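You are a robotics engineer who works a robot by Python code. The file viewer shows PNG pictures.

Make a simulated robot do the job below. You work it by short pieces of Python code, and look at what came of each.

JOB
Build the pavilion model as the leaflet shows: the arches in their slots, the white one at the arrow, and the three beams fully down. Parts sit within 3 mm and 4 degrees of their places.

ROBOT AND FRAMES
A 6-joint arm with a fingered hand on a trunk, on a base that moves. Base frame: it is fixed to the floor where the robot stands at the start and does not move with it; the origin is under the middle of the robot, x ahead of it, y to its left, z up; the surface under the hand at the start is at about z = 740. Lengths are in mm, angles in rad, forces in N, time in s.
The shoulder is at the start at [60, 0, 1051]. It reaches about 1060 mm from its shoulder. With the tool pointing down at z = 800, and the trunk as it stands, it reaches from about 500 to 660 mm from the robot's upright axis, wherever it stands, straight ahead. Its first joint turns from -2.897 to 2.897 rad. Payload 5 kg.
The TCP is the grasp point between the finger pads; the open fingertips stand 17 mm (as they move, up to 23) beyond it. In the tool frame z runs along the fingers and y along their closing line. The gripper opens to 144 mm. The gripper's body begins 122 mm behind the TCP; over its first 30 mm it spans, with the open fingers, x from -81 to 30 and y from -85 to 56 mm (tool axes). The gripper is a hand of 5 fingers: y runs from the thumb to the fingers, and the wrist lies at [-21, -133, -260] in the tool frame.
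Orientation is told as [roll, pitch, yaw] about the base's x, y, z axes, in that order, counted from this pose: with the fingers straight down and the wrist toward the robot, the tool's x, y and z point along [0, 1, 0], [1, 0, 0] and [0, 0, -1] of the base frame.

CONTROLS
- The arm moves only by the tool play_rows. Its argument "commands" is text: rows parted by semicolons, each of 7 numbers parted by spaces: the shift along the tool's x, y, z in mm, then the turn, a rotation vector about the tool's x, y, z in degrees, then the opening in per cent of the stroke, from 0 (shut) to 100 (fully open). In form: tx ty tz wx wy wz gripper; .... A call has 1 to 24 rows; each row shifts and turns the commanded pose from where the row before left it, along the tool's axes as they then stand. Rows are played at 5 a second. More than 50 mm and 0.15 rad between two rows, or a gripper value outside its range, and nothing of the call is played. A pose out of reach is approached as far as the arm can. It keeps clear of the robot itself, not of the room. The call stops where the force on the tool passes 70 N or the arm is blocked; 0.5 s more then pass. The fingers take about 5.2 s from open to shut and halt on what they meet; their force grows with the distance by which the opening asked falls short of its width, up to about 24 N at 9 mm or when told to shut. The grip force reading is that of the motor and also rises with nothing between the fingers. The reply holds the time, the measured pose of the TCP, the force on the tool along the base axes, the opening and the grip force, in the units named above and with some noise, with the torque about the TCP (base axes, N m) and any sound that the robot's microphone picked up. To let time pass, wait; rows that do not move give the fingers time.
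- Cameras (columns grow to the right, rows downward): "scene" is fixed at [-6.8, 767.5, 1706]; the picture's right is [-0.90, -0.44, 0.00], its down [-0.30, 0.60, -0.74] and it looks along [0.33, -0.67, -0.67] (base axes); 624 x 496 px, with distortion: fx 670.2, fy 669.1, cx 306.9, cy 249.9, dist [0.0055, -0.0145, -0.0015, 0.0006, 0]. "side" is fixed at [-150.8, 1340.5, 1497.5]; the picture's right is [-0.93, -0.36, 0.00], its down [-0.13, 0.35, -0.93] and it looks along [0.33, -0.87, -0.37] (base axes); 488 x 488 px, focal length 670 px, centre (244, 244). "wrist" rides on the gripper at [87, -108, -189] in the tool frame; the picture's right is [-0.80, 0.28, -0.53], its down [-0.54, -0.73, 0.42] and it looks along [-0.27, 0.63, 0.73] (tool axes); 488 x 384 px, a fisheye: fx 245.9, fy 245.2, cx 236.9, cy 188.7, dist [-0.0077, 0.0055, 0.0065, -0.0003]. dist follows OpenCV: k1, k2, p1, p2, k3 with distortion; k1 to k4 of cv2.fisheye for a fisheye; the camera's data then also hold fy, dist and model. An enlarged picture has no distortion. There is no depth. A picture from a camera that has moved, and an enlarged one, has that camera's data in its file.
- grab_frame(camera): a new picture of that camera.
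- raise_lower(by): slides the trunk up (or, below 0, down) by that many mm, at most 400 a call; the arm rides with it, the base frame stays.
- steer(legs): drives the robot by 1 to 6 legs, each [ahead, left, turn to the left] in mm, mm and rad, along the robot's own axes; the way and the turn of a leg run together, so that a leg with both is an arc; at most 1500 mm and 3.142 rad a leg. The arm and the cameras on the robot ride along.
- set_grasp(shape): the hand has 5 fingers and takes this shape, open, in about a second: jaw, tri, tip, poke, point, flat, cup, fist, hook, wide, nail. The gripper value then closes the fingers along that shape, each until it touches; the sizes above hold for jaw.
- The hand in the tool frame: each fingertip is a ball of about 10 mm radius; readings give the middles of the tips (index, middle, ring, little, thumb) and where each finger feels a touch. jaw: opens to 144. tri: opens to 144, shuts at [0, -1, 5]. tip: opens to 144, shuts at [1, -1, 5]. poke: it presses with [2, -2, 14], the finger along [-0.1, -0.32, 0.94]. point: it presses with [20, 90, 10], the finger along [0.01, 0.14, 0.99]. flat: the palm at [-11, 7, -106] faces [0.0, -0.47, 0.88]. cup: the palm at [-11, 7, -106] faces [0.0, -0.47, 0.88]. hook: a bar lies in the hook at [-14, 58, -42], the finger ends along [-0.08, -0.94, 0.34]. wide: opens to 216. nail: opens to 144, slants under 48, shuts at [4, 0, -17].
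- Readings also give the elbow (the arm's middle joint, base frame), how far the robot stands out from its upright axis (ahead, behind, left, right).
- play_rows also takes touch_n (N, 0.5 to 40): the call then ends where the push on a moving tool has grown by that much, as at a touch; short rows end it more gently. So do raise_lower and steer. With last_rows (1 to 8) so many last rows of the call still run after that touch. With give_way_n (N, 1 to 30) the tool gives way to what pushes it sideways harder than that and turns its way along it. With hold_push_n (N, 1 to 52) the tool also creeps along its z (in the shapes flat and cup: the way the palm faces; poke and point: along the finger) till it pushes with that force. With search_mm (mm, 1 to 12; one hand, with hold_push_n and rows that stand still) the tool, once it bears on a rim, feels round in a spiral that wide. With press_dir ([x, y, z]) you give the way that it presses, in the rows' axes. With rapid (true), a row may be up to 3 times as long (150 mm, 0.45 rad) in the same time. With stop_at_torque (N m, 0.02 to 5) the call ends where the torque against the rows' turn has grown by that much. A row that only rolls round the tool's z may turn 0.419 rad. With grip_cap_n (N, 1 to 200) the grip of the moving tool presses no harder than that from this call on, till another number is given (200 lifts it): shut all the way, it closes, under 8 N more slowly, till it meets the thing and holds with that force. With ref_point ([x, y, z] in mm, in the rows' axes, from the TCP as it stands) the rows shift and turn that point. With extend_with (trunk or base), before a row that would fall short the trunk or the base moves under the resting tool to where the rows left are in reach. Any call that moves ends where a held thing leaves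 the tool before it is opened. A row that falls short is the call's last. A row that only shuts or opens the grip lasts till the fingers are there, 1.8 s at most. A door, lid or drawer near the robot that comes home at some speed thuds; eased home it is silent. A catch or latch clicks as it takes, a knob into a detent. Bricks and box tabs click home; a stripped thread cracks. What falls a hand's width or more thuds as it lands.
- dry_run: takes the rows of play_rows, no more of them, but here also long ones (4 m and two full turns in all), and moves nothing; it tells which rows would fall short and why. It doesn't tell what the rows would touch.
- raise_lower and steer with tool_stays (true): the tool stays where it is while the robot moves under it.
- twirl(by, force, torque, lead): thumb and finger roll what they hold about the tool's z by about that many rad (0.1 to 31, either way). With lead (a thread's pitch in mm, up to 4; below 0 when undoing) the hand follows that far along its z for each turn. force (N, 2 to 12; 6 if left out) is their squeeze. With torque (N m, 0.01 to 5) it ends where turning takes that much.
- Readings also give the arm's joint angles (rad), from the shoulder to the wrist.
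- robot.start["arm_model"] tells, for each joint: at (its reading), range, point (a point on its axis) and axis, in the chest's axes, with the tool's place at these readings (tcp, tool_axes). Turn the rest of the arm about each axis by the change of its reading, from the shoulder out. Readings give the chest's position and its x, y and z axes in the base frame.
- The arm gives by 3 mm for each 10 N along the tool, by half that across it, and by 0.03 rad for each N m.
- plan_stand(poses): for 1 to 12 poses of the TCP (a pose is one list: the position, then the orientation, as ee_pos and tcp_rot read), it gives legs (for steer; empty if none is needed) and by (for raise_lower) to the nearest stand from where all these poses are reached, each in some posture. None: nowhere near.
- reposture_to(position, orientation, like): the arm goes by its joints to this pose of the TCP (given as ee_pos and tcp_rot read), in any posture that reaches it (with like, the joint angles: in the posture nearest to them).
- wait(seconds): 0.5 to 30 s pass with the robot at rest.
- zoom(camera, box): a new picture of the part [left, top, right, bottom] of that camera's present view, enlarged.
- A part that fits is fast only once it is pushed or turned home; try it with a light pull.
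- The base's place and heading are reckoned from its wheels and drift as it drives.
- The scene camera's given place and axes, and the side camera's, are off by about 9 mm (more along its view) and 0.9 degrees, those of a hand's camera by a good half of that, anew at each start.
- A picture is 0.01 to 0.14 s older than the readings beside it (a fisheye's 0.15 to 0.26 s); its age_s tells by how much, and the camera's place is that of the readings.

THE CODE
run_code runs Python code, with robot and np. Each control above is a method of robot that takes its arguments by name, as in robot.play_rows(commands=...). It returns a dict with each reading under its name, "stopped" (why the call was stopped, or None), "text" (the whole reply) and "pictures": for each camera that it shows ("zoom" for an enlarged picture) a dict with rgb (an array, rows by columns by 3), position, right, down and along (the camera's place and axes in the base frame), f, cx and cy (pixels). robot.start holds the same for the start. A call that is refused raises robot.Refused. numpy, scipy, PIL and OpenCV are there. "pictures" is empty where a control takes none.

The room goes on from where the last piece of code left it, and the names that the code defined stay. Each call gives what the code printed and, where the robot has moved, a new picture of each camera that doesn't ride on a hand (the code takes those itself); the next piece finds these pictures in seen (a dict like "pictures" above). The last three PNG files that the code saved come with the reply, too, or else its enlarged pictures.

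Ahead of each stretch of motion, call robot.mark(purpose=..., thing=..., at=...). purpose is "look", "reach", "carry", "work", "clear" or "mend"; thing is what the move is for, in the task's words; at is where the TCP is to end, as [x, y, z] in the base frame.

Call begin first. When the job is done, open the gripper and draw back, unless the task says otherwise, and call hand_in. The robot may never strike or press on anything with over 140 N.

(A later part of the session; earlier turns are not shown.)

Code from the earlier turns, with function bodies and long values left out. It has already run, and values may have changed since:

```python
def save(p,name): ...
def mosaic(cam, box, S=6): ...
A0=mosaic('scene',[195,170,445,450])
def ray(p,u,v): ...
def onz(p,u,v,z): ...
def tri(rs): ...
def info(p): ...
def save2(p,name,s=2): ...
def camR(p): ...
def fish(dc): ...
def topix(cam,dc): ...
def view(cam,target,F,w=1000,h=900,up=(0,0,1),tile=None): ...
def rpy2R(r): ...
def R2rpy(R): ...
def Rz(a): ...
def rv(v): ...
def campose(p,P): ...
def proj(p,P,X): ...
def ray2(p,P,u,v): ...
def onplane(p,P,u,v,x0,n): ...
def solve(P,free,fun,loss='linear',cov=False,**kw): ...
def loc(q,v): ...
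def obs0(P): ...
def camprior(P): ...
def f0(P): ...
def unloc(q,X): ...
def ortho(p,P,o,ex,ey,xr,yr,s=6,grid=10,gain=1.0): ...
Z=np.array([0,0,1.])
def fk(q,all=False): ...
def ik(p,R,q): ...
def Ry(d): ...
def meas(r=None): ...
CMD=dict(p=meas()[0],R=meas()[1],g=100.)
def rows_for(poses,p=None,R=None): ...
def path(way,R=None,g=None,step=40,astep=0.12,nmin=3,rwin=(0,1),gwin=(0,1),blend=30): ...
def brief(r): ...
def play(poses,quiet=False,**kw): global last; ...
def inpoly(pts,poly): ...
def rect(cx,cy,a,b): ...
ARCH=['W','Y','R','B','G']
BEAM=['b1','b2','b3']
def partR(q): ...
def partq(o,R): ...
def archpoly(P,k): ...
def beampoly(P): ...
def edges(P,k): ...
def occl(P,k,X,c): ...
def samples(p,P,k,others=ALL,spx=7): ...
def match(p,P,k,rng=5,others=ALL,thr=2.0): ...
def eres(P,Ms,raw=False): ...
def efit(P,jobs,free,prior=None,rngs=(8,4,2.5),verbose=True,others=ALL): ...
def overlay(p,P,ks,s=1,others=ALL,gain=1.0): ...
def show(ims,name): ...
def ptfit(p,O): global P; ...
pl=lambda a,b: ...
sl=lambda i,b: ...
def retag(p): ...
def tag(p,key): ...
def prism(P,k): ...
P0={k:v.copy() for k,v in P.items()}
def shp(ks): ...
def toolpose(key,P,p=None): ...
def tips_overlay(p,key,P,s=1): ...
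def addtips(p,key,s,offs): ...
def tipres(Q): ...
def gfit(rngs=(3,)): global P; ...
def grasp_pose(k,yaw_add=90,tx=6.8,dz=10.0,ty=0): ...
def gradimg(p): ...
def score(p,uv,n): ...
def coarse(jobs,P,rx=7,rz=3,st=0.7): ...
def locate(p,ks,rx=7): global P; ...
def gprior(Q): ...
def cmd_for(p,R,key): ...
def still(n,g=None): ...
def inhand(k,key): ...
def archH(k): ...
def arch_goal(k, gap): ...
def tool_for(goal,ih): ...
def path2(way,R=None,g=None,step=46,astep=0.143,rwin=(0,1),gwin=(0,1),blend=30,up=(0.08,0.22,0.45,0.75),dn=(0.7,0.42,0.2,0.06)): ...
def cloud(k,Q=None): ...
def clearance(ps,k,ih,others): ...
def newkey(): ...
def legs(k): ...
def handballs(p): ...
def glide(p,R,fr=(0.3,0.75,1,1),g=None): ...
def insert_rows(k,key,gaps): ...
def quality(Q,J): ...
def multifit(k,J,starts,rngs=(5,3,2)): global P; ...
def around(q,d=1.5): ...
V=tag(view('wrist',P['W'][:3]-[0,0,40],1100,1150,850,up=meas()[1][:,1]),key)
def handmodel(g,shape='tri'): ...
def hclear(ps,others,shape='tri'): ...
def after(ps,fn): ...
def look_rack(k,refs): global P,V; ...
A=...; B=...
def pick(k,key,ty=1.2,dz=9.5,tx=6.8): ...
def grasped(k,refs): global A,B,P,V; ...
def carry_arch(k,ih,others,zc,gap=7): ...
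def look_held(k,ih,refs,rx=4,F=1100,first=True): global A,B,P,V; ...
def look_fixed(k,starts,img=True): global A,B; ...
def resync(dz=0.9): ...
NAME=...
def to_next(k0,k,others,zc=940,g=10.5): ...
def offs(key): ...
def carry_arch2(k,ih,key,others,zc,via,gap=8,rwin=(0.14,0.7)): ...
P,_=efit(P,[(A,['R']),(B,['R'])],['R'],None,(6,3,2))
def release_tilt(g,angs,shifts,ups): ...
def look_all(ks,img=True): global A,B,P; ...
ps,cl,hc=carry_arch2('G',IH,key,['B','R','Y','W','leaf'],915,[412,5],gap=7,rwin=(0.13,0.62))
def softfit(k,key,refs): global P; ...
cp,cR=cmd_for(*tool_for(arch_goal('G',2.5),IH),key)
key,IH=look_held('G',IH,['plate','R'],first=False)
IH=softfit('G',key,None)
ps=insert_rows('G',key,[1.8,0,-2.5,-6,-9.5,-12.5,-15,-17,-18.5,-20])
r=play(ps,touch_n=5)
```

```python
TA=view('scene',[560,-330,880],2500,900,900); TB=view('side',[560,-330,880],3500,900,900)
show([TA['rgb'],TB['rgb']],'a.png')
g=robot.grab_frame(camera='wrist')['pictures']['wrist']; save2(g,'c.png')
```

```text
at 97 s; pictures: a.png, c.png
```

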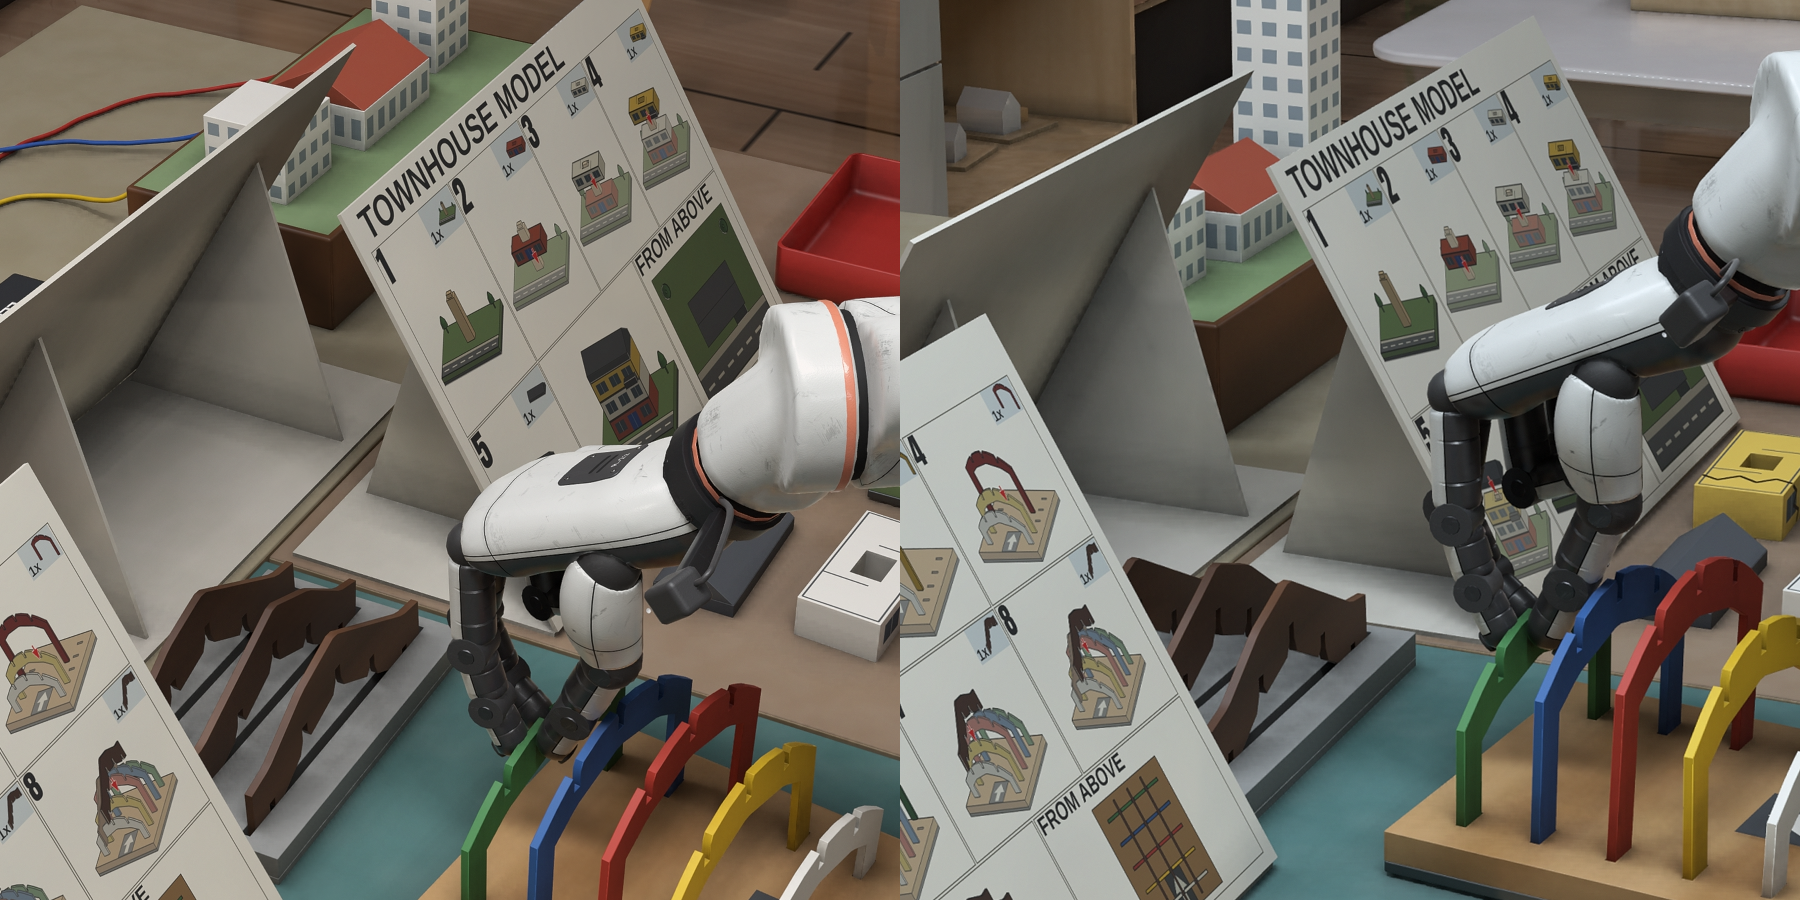

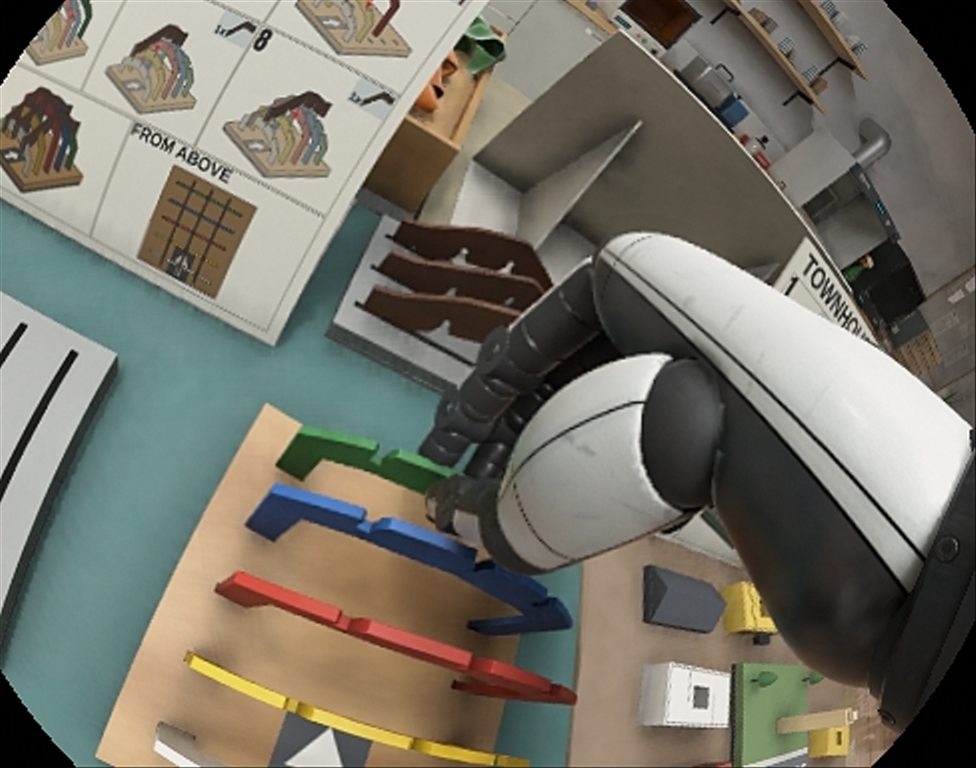

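```python
T1=tri([ray2(TA,P,338,215),ray2(TB,P,366,168)]); T0=onplane(A0,P,785,183,[0,0,744],Z); S1=tri([ray2(TA,P,356,45),ray2(TB,P,353,72)]); print(T1,T0,S1)
S2=onplane(TB,P,13,242,S1[0],Z); print(S2, tri([ray2(TA,P,28,464),ray2(TB,P,86,315)]))
_prism2=prism
def prism(P,k):
    if k=='town':
        u=np.array([0,-1,0.]); v=T1[0]-T0; v[1]=0; Lv=np.linalg.norm(v); v/=Lv; o=T0.copy(); o[1]=max(T0[1],T1[0][1])
        return o,np.array([u,v,np.cross(u,v)]).T,np.array([[0,0],[400,0],[400,Lv],[0,Lv]]),[],-3,3
    if k=='back':
        u=np.array([0,1,0.]); v=np.array([146,0,-267.]); Lv=np.linalg.norm(v); v/=Lv
        return S1[0],np.array([u,v,np.cross(u,v)]).T,np.array([[0,0],[440,0],[440,Lv],[0,Lv]]),[],-3,3
    return _prism2(P,k)
STANDS=['leaf','town','back']
def beam_grasp(k,ty=0,bx=26.5,bz=7.3,roll=3,pitch=-2.0):
    q=P[k]; Rb=partR(q); s=1 if q[3]>0 else -1
    R=Rb@rv(np.radians([0,roll,0]))@np.array([[s,0,0],[0,-s,0],[0,0,-1.]]).T@rv(np.radians([pitch,0,0]))
    return q[:3]+Rb@np.array([bx,0,bz])-R@np.array([-0.3,-0.7-ty,5]),R
BY=dict(b2=44,b1=0,b3=-44)
def beam_goal(k,gap,dx=0):
    return loc(P['plate'],[dx,BY[k]+0.1,archH('R')-16.7+(P['as'][2] if BY[k] else 0)+gap]),Rz(np.radians(P['plate'][3]))
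NAME.update(b2='left beam',b1='middle beam',b3='right beam')
resync(0.6)
rel=release_tilt(9,[0.5,2.5,5.5,8,8.5],[0.1,0.3,0.5,0.5,0.5],[0,0,0.5,2,4])
gp,gR=beam_grasp('b2',ty=-1.5); print(gp,np.degrees(R2rpy(gR)))
c=rel[-1][0]
ps=after(rel,lambda:path2([[c[0]+1,c[1],895],[gp[0],gp[1],885],gp+[0,0,36]],gR,rwin=(0.15,0.85),blend=[(25,60),(60,28)]))
print(len(ps)); 
for o in (['B'],['G'],['b1','b3'],['b2'],['town'],['leaf'],['back']): print(o,hclear(ps+[(gp,gR,9)],o))
print(robot.dry_run(commands=rows_for(ps+[(gp,gR,9)]))['text'])
```

```text
(array([ 633.54, -362.65, 1004.87]), [0.2, 0.2]) [ 482.58 -363.72  744.  ] (array([ 742.91, -583.35, 1001.44]), [0.1, 0.1])
[ 746.92 -169.95 1001.44] (array([ 643.56,  -59.9 , 1005.5 ]), [0.1, 0.1])
[ 595.38 -233.8   817.57] [ 6.51 -2.14  0.14]
16
['B'] [ -4.6  -4.   -2.1   0.5   2.1   2.4   3.6  10.5  25.1  56.6  92.  130.  161.7 180.2 184.3 182.3 153.8]
['G'] [  3.7   3.5   3.2   2.4   1.9   1.7   2.    7.1  18.8  33.8  64.4 100.2 132.4 152.2 152.9 151.8 139.7]
['b1', 'b3'] [109.2 108.  104.9 102.9 102.9 103.7 106.1 111.1  95.7  68.2  46.   42.7  39.   34.2  27.9  26.3   3.7]
['b2'] [150.7 148.3 145.  142.9 142.9 143.4 145.2 149.1 132.3  98.8  69.8  45.4  33.8  24.2  17.8  15.7   3.6]
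['town'] [177.6 175.6 172.9 171.1 171.1 171.5 173.  175.8 156.2 122.4  91.3  60.6  43.9  39.9  39.7  39.5  39.2]
['leaf'] [127.7 126.9 125.8 125.5 125.6 126.2 127.8 131.2 127.7 120.  119.6 123.8 136.  147.5 153.8 155.3 148.4]
['back'] [287.6 283.4 277.2 272.2 271.  270.5 269.4 263.4 237.7 201.5 165.2 128.9 104.3  95.1  95.1  95.8  98.4]
every row is in reach
fingertips at the last pose, as now bent (base frame): [[604.0, -220.0, 814.0], [605.0, -245.0, 811.0], [586.0, -278.0, 905.0], [584.0, -296.0, 910.0], [583.0, -232.0, 812.0]]
at 97 s; pictures: scene, side
```

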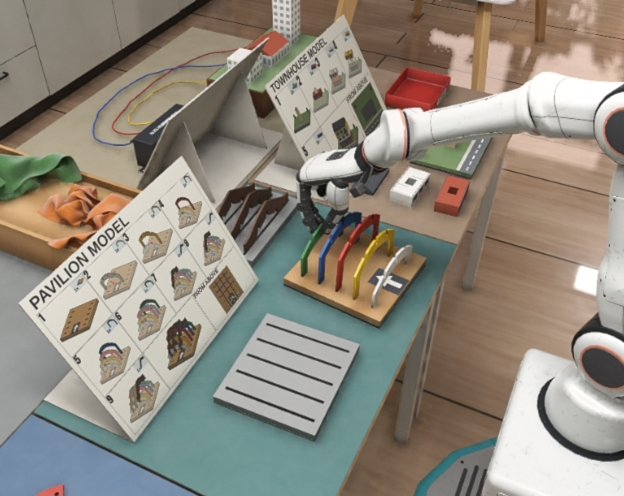

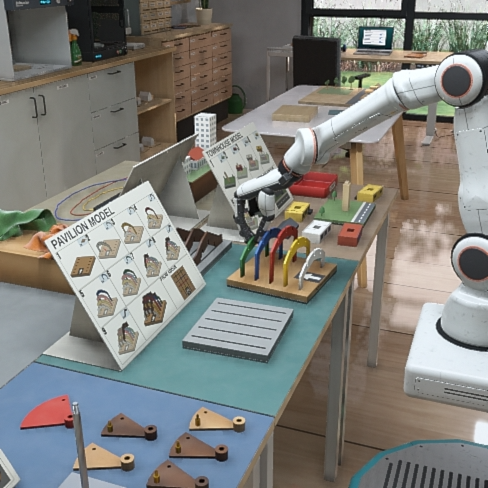

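```python
rel=release_tilt(9,[0.3,1.5,4.5,7,7.5],[0.1,0.1,0,-0.2,-0.3],[0,0,0.5,2,4]); c=rel[-1][0]
robot.mark(purpose='clear',thing='green arch',at=list(map(float,c+[0,0,30])))
r=play(rel); assert r['gripper_width']>8
robot.mark(purpose='reach',thing='left beam',at=list(map(float,gp)))
ps=path2([[c[0]+1,c[1],897],[gp[0],gp[1],887],gp+[0,0,34]],gR,rwin=(0.15,0.85),blend=[(25,60),(60,28)]); ps+=ps[-1:]
r=play(ps)
key=look_rack('b2',['brack','b1','b2','b3'])
look_all(ARCH); show(overlay(V,P,['brack']+BEAM,gain=1.4),'b.png')
```

```text
t 98.2 pos [ 403.5 -162.4  851.9] rpy [-0.34  4.53 -7.85] F [-1.0, 0.9, -0.2] T [0.01, 0.0, 0.01] w 12.7 gf 0.0 stop: None
   meas-cmd [-0.46  0.82  0.32] [-0.16  0.41  0.06] trunk -360.0
    joints allow a turn about the tool's z of: [0.0, -1.92]
t 101.0 pos [ 593.7 -231.5  851.5] rpy [ 6.53 -1.78  0.17] F [0.2, 0.7, -0.8] T [0.03, 0.0, -0.01] w 12.8 gf 0.1 stop: None
   meas-cmd [-1.68  2.3  -0.07] [0.02 0.37 0.03] trunk -360.0
    joints allow a turn about the tool's z of: [1.571, -0.524]
wrk25/brack:510,0.15 wrk25/b1:224,0.24 wrk25/b2:150,0.07 wrk25/b3:135,0.12
k25 true-meas [ 2.31 -1.96 -0.42  1.64 -1.64  0.58]
wrk25/b2:150,0.06
part moved [ 0.01  0.01 -0.   -0.01 -0.05 -0.  ] true-cmd [ 0.63  0.35 -0.49] [0.12 0.27 0.07]
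quality [262, 262, 262, 57]
sc/W:185,0.14 si/W:137,0.19
quality [324, 324, 324, 67]
sc/Y:237,0.15 si/Y:172,0.23
quality [362, 362, 68, 51]
sc/R:259,0.17 si/R:196,0.27
quality [334, 334, 87, 50]
sc/B:221,0.13 si/B:189,0.23
quality [274, 274, 274, 58]
sc/G:188,0.19 si/G:153,0.17
W off [-2.12  0.26 -0.08] yaw -90.01 tilt [ 1.82 -0.11]
Y off [1.56 0.08 0.09] yaw -89.91 tilt [-1.03  0.12]
R off [-3.68 -0.45  0.11] yaw -89.94 tilt [1.77 0.12]
B off [-3.32  0.42  0.21] yaw -89.93 tilt [1.76 0.11]
G off [1.35 0.25 0.27] yaw -89.9 tilt [-0.99  0.09]
at 101 s; pictures: scene, side, a.png, b.png
```

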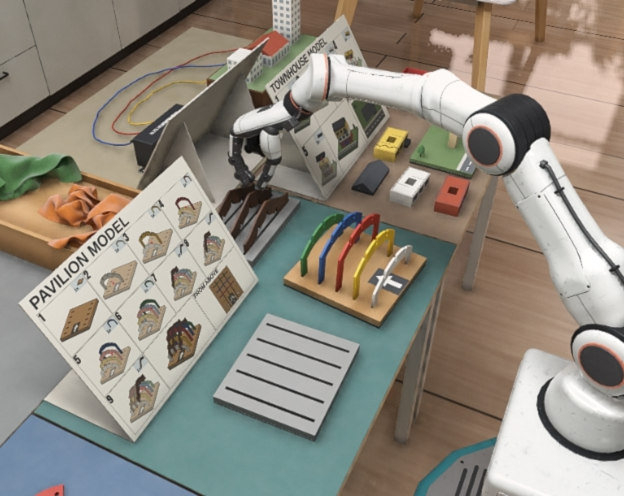

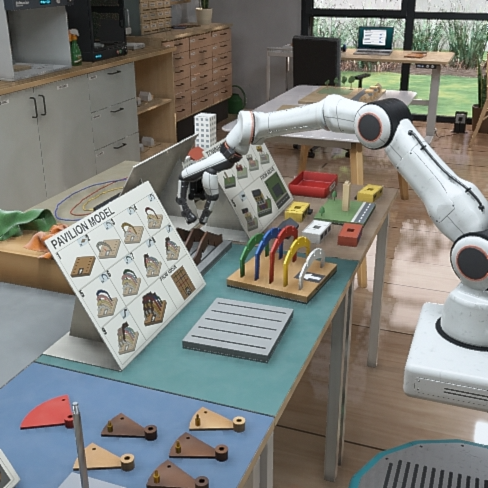

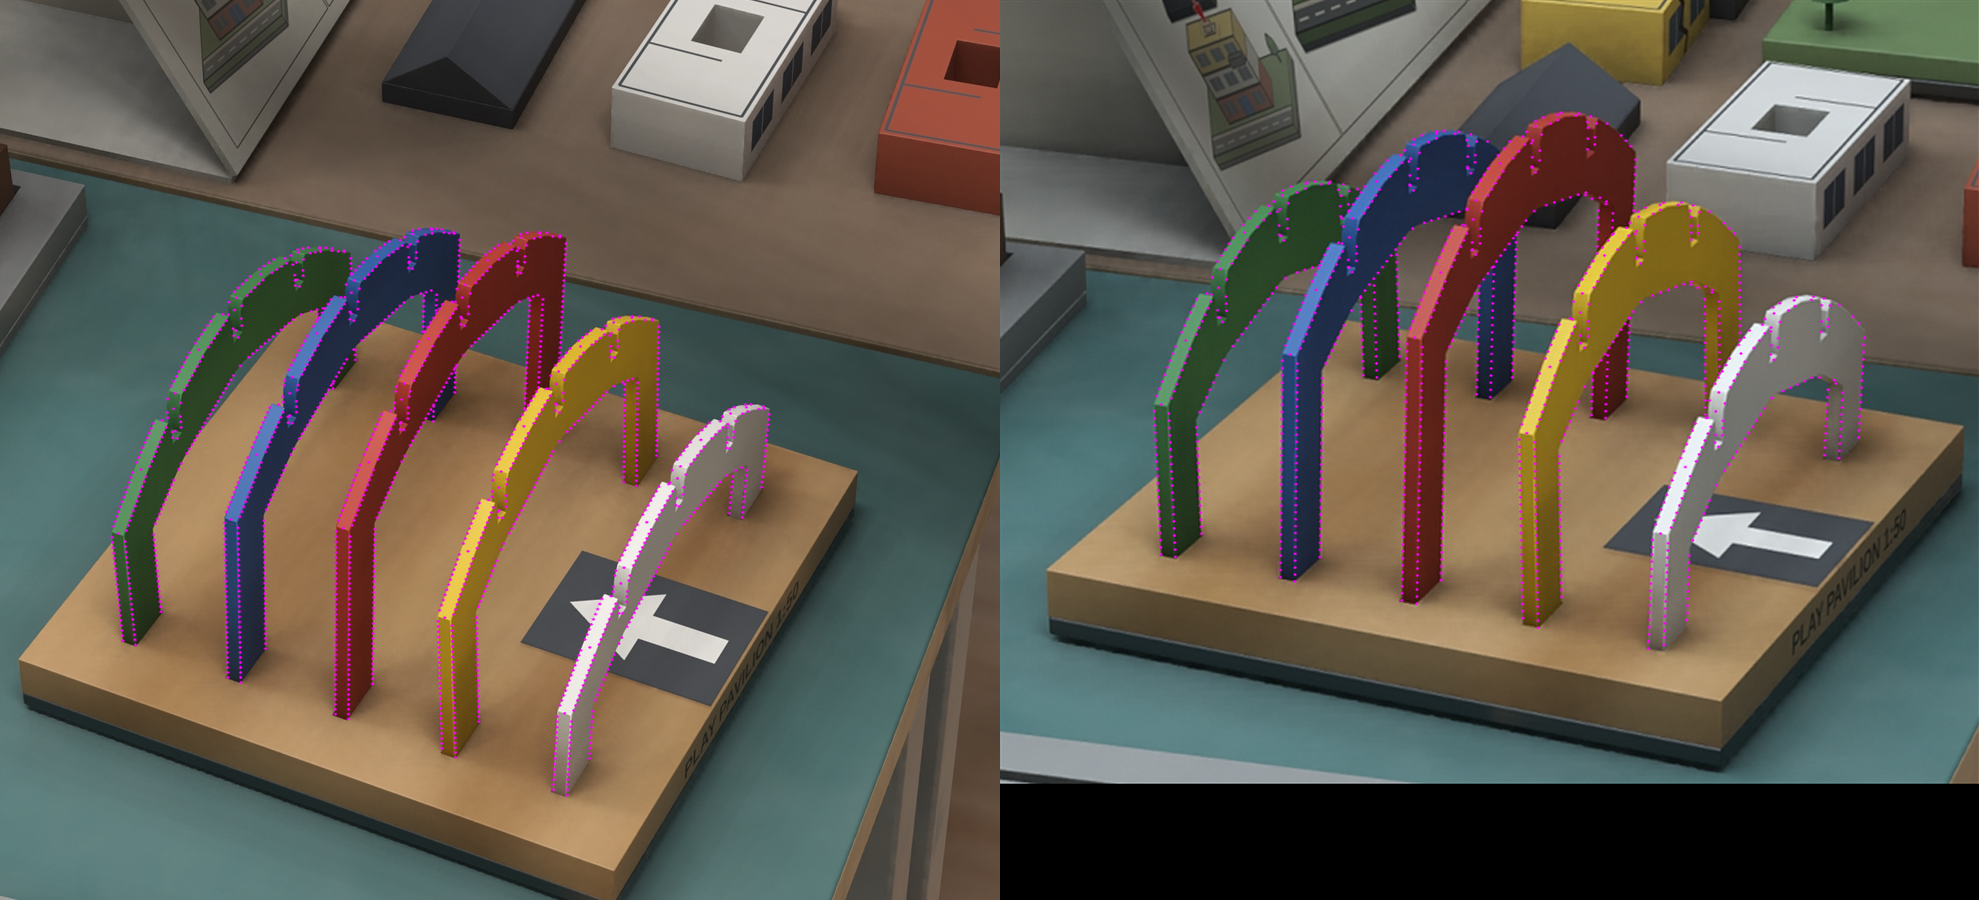

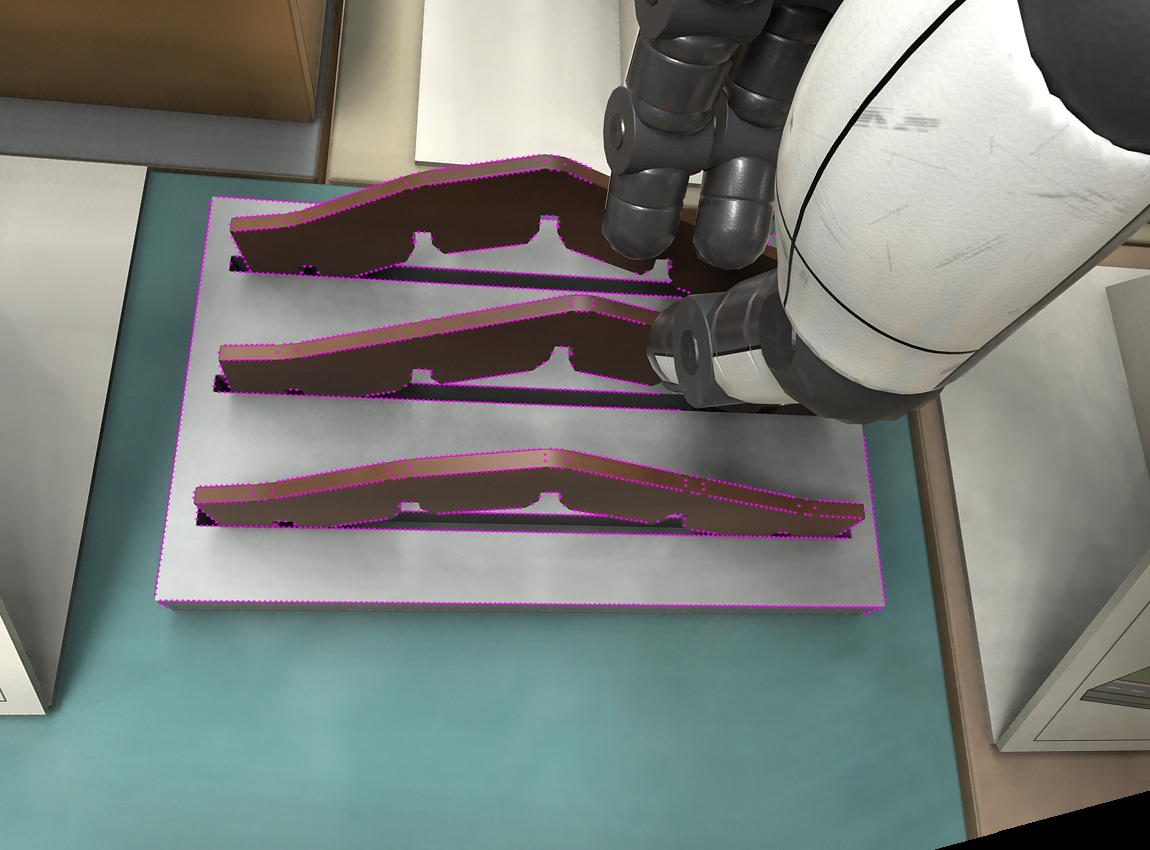

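```python
def pick_beam(k,off,ty=-1.2):
    gp,gR=beam_grasp(k,ty=ty); gp2,_=beam_grasp(k,ty=0); dR=rv(np.radians([0,-0.25,0])); gR=dR@gR
    ps=[(gp-off+[0,0,z],gR,CMD['g']) for z in (28,18,8,2,0)]+[((gp+gp2)/2-off,gR,0)]+[(gp2-off,gR,0)]*4
    return play(ps,grip_cap_n=16)
r=pick_beam('b2',np.array([0.1,0,0.1]))
key,IH=grasped('b2',['brack','b1'])
def carry_beam(k,ih,others,gap=42,dx=-1,zc=990,off=np.array([-0.3,0,0.3]),rwin=(0.22,0.85)):
    tp,tR=tool_for(beam_goal(k,gap,dx),ih); tp=tp-off; c=CMD['p'].copy()
    ps=path2([[c[0],c[1],zc-25],[tp[0],tp[1],zc+5],tp],tR,rwin=rwin,blend=[(60,90),(45,50)]); ps+=ps[-1:]*2
    cl=clearance(ps,k,ih,others); hc=hclear(ps,others); print(len(ps),cl,hc,np.degrees(R2rpy(tR)),tp); print(robot.dry_run(commands=rows_for(ps[:24]))['text'].split('\n')[0]); return ps,cl,hc
ps,cl,hc=carry_beam('b2',IH,ARCH+['b1','b3']+STANDS)
show(overlay(V,P,BEAM,gain=1.4),'b.png')
```

```text
t 105.0 pos [ 594.8 -232.4  817.9] rpy [ 6.53 -1.78  0.06] F [0.3, -0.8, 1.1] T [0.02, 0.02, -0.02] w 0.7 gf 16.3 stop: None
   meas-cmd [-2.    1.39  0.38] [ 0.03  0.57 -0.08] trunk -360.0
    mean force: [0.21, 0.08, 0.14]
    touch: [[12.7, 2.2, 4.8], [-13.0, 2.0, 4.9], -, -, [0.0, -2.8, 4.2]]
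    joints allow a turn about the tool's z of: [1.571, -0.698]
wrk26/brack:520,0.15 wrk26/b1:257,0.23
k26 true-meas [ 1.99 -1.04 -0.88 -0.86 -2.63  1.19]
wrk26/b2:174,0.04
part moved [ 0.09 -0.71  0.43  0.06 -0.17  0.29] in hand [24.85 -0.75 12.53]
21 [39 39 39 39 42 36 37 63 75 58 48 38 37 42 52 33 17 10  7  7  7] [  7.5  10.4  19.1  32.6  39.9  52.9  71.   91.8 116.2 129.2 123.3 113.5 105.3 102.1  84.4  54.   37.5  30.4  28.4  28.4  28.4] [ 2.69 -2.   83.55] [ 351.23 -122.12  916.57]
every row is in reach
at 105 s; pictures: scene, side, b.png
```

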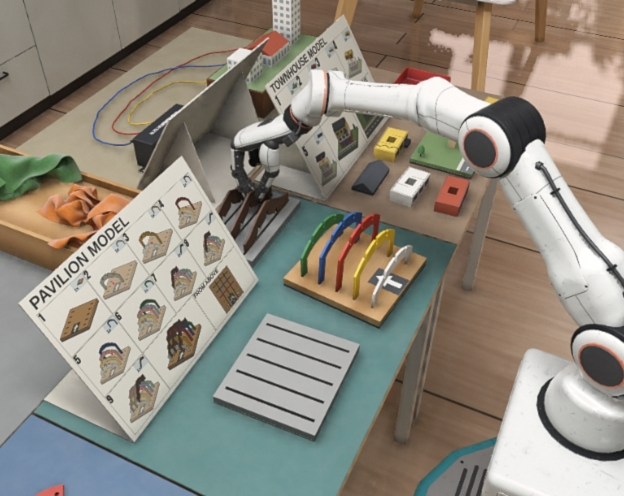

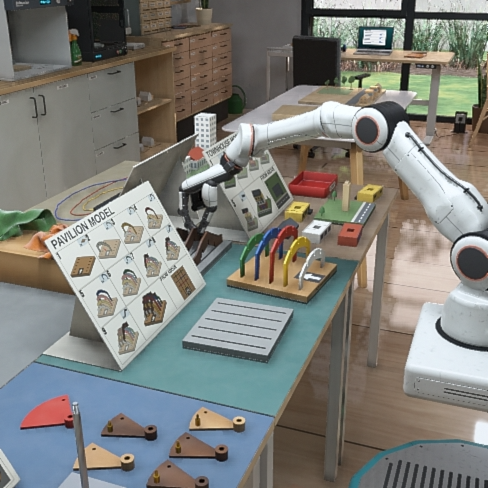

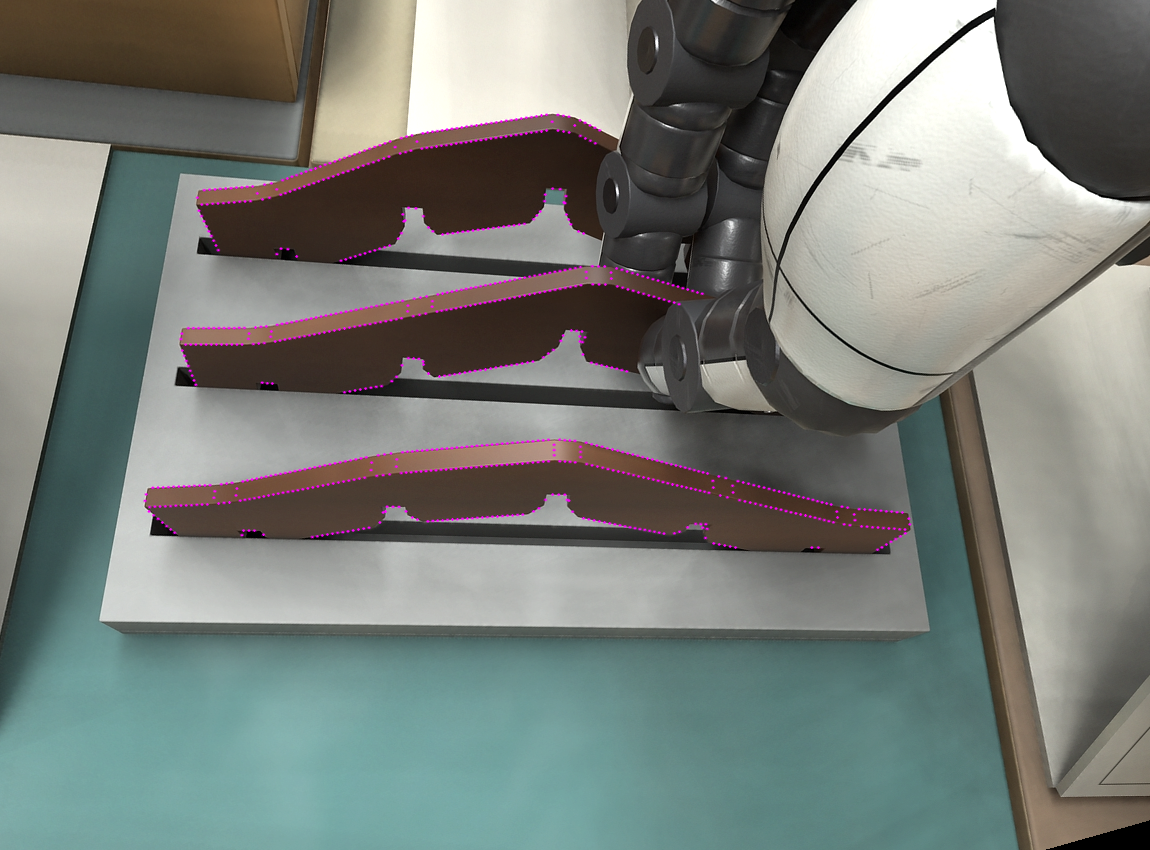

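```python
ps,cl,hc=carry_beam('b2',IH,ARCH+['b1','b3']+STANDS,gap=45)
robot.mark(purpose='carry',thing='left beam',at=list(map(float,ps[-1][0]-[0,0,45])))
r=play(ps); print(r['joint angles'])
def notches(k):
    for i,a in enumerate(ARCH):
        n=P[k][:3]+partR(P[k])@np.array([(i-2)*40,0,[-48,-24,0,-12,-36][i]]); m=P[a][:3]+partR(P[a])@np.array([-BY[k],0,P['as'][2] if BY[k] else 0])
        print(a,'beam-arch',unloc(P['plate'],n)-unloc(P['plate'],m))
    print('tilt',P[k][4:],'yaw',round(P[k][3]-P['plate'][3],2),'off',unloc(P['plate'],P[k][:3])-unloc(P['plate'],beam_goal(k,0)[0]))
key,IH=look_held('b2',IH,['plate','W','Y','R']); IH=softfit('b2',key,None); notches('b2')
show([overlay(V,P,['b2'],gain=1.3),overlay(B,P,['b2'],1.4,gain=1.3)],'b.png')
```

```text
21 [39 39 39 39 42 36 37 63 75 58 48 38 37 42 52 35 20 12 10 10 10] [  7.5  10.4  19.1  32.5  39.9  52.7  70.7  91.2 115.3 128.7 123.7 114.4 105.9 102.4  87.   56.7  39.9  32.7  30.6  30.6  30.6] [ 2.69 -2.   83.55] [ 351.23 -122.12  919.57]
every row is in reach
t 109.3 pos [ 350.4 -120.8  919.8] rpy [ 2.92 -2.01 83.48] F [0.0, -0.3, -0.4] T [0.0, -0.03, -0.04] w 0.7 gf 15.8 stop: None
   meas-cmd [-0.83  1.32  0.23] [ 0.03  0.23 -0.06] trunk -360.0
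    mean force: [0.01, 0.4, -0.28]
    touch: [[12.3, 1.6, 4.6], [-13.3, 1.9, 4.8], -, -, [0.2, -3.3, 4.7]]
    joints allow a turn about the tool's z of: [4.363, -0.349]
[0.469, 0.456, 0.0, 1.396, -0.019, 1.95, -2.621]
wrk27/plate:100,0.12 wrk27/W:161,0.16 wrk27/Y:180,0.27 wrk27/R:206,0.22
k27 true-meas [ 0.54  0.3   0.29  2.25 -0.27  0.14]
quality [494, 494, 494, 494, 494, 494]
wrk27/b2:247,0.29 sc/b2:243,0.35 si/b2:201,0.35
in hand [24.97 -1.27 11.89] change [ 0.12 -0.52 -0.63] [ 0.98 -0.04 -0.03] true-cmd [-0.29  1.62  0.52] [ 0.16  0.21 -0.05]
wrk27/b2:249,0.23 scdAB/b2:244,0.27 sidAB/b2:202,0.26
[521, 521, 521, 382, 289] later shift [ 0.1  -0.62  0.19] in hand [24.94 -1.02 12.35]
W beam-arch [ 0.43  0.09 46.04]
Y beam-arch [-2.58  0.62 45.56]
R beam-arch [ 2.22  1.55 45.4 ]
B beam-arch [ 1.83  0.52 45.17]
G beam-arch [-2.4   0.35 44.99]
tilt [-0.88  0.2 ] yaw 0.04 off [-1.19  1.02 45.61]
at 109 s; pictures: scene, side, a.png, b.png
```

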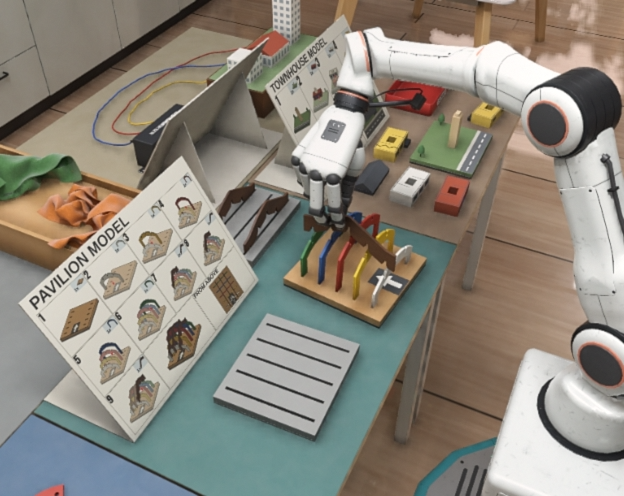

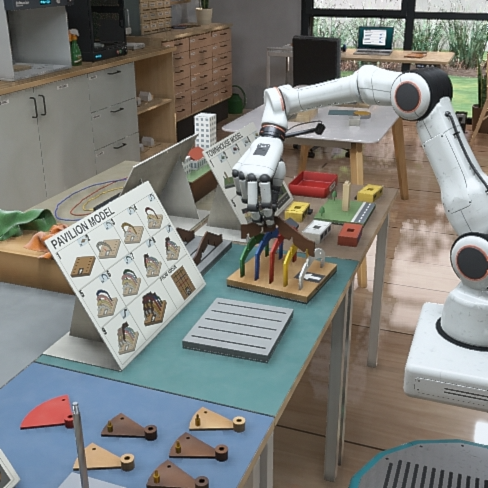

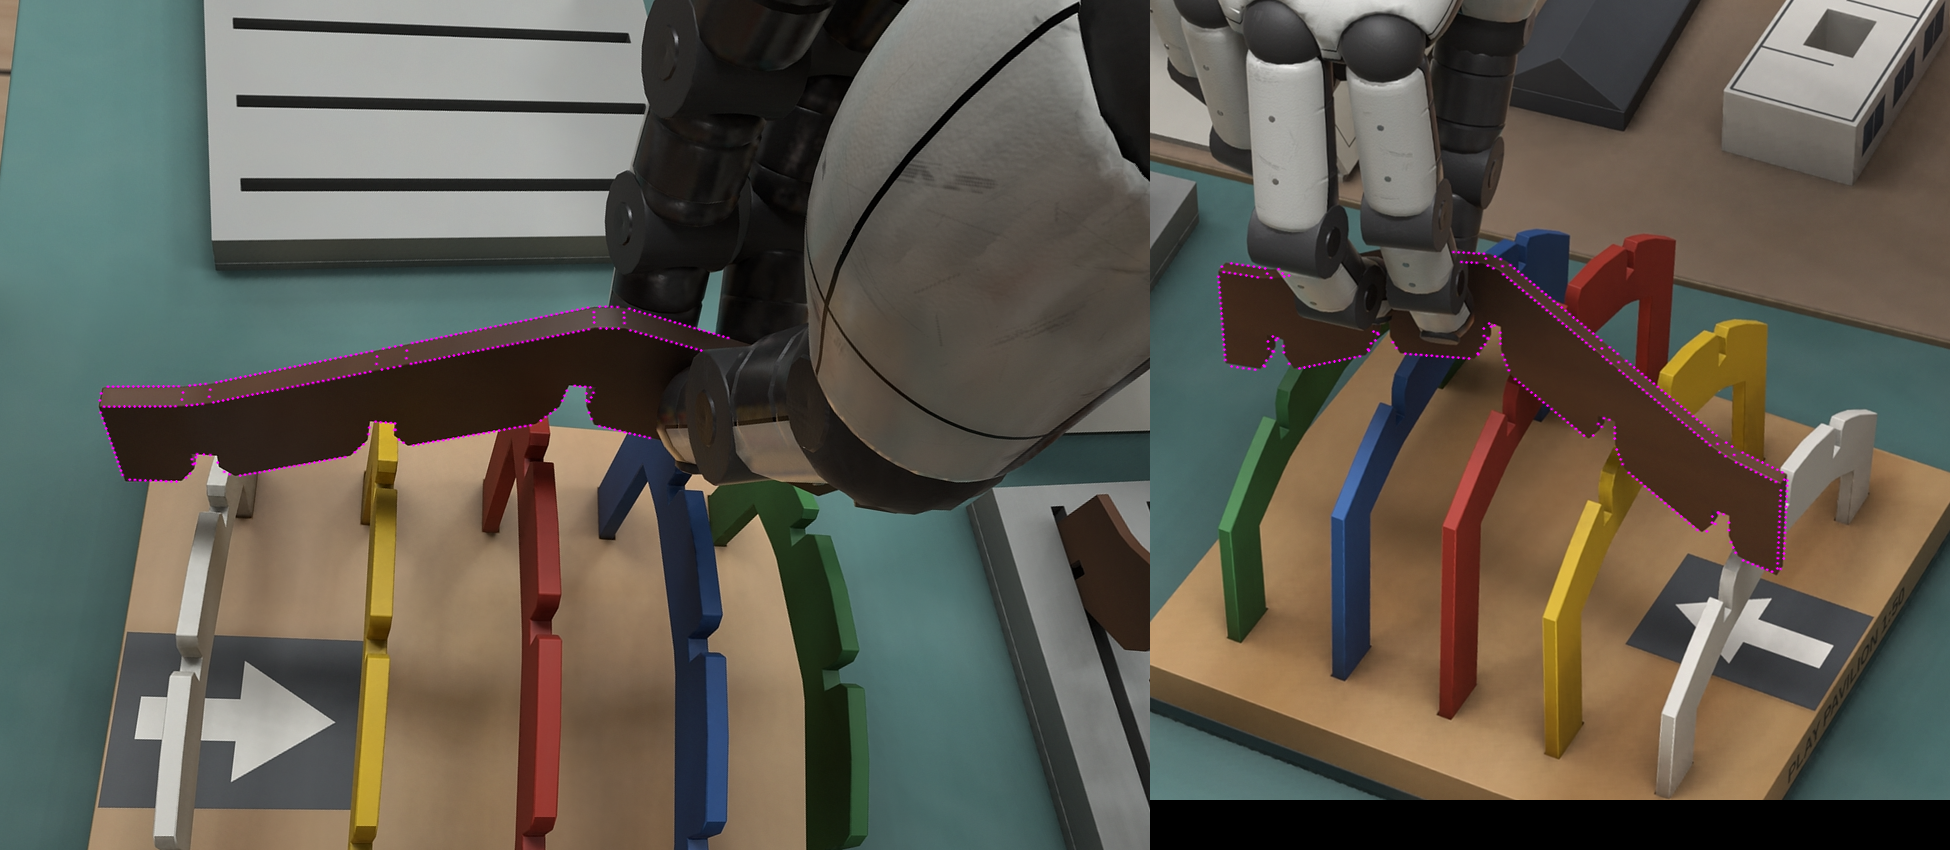

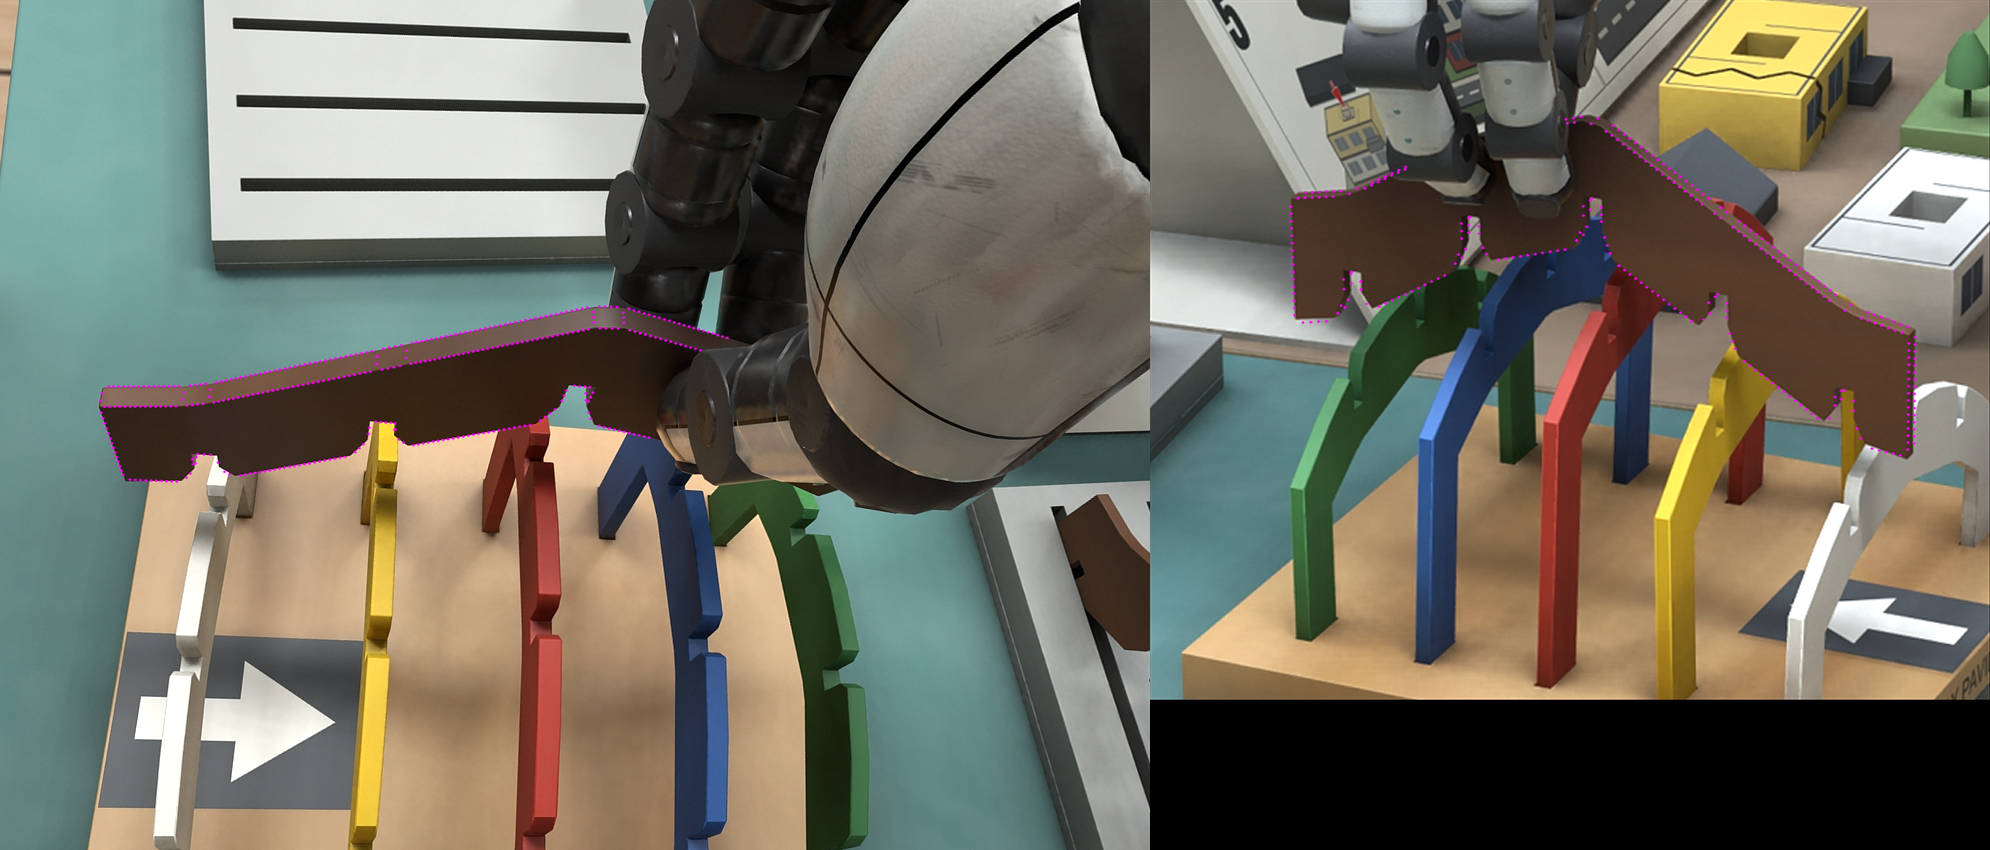

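```python
P0.update({k:P[k].copy() for k in ('bb','bh')})
A['key']=B['key']='dAB'; P['dAB']=np.zeros(6)
Q,_=efit(P,[(A,['b2']),(B,['b2']),(V,['b2'])],['bb','bh','dAB'],lambda Q:np.r_[shp(['bb','bh'])(Q)*2,Q['dAB']/[.6,.6,.6,.01,.01,.01]],(5,3,2)); print(Q['bb'],Q['bh']); P['bb'],P['bh']=Q['bb'],Q['bh']; A.pop('key');B.pop('key')
def beam_rows(k,key,gaps,dx0,dx1=0.1):
    out=[]
    for g_ in gaps:
        cp,cR=cmd_for(*tool_for(beam_goal(k,g_,np.interp(g_,[5,12],[dx1,dx0])),IH),key); out.append((cp,cR,0))
    return out
ps=beam_rows('b2',key,[42,37.5,33,28.5,24,20,16.5,13,9.5,6,3,0.5,-1.5,-3],-0.9)
r=play(ps,touch_n=5)
def look_beam_fixed(k,gaps):
    global A,B,P
    c=P['plate'][:3]+[0,0,70]
    A=tag(view('scene',c,4000,1000,900),None); B=tag(view('side',c,4000,700,560),None)
    multifit(k,[(A,[k]),(B,[k])],[partq(*beam_goal(k,g_))+[0,0,0,0,0,t] for g_ in gaps for t in (0,1.5)],(7,5,3,2))
    for a in ARCH:
        st=[P[a].copy(),partq(*arch_goal(a,-16.7))]; res=[]
        for q in st:
            Q=dict(P); Q[a]=q
            try:
                Q,_=efit(Q,[(A,[a]),(B,[a])],[a],lambda Z_:(Z_[a]-q)/[5,1,.5,.3,3,.3],(6,4,2),verbose=False); res.append((quality(Q,[(A,[a]),(B,[a])]),Q[a]))
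            except Exception: pass
        if res: P[a]=max(res,key=lambda t:t[0])[1]
    notches(k); show([overlay(A,P,[k],gain=1.2),overlay(B,P,[k],1.4,gain=1.2)],'a.png')
look_beam_fixed('b2',[0,2,max(3,r['ee_pos'][2]-CMD['p'][2]-3)])
```

```text
scdAB/b2:248,0.19 sidAB/b2:205,0.21 wrk27/b2:246,0.19
[-66.94 -64.34 -59.16 -42.77 -35.04 -18.81 -16.9  -24.98 -30.9  -47.14 -52.23 -55.09] [-56.63 -54.57 -33.38 -30.58  -9.38  -9.23 -18.92 -24.14 -42.9  -45.18]
t 112.7 pos [ 352.7 -122.6  876.9] rpy [ 2.58 -2.86 83.59] F [0.6, 0.4, 1.3] T [0.01, -0.03, 0.04] w 0.7 gf 15.8 stop: stopped in row 14: the force on the tool changed by as much as was asked; the commanded pose now lies on the row's line, as far along as the tool got
   meas-cmd [0.36 0.85 5.85] [-0.01  0.08  0.08] trunk -360.0
    touch: [[12.4, 2.1, 4.9], [-13.6, 3.1, 6.8], -, -, [0.0, -3.3, 4.4]]
    joints allow a turn about the tool's z of: [1.571, -0.349]
    stopped in row 14: the force on the tool changed by as much as was asked; the commanded pose now lies on the row's line, as far along as the tool got
quality [283, 283, 283, 174, 168, 82]
sc/b2:197,0.13 si/b2:153,0.24
W beam-arch [0.18 0.32 1.65]
Y beam-arch [0.26 0.06 1.79]
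R beam-arch [ 0.37 -0.18  1.97]
B beam-arch [0.38 0.21 2.03]
G beam-arch [ 0.34 -0.77  2.17]
tilt [-0.23 -0.28] yaw -0.48 off [1.3  0.1  2.01]
at 113 s; pictures: scene, side, a.png
```

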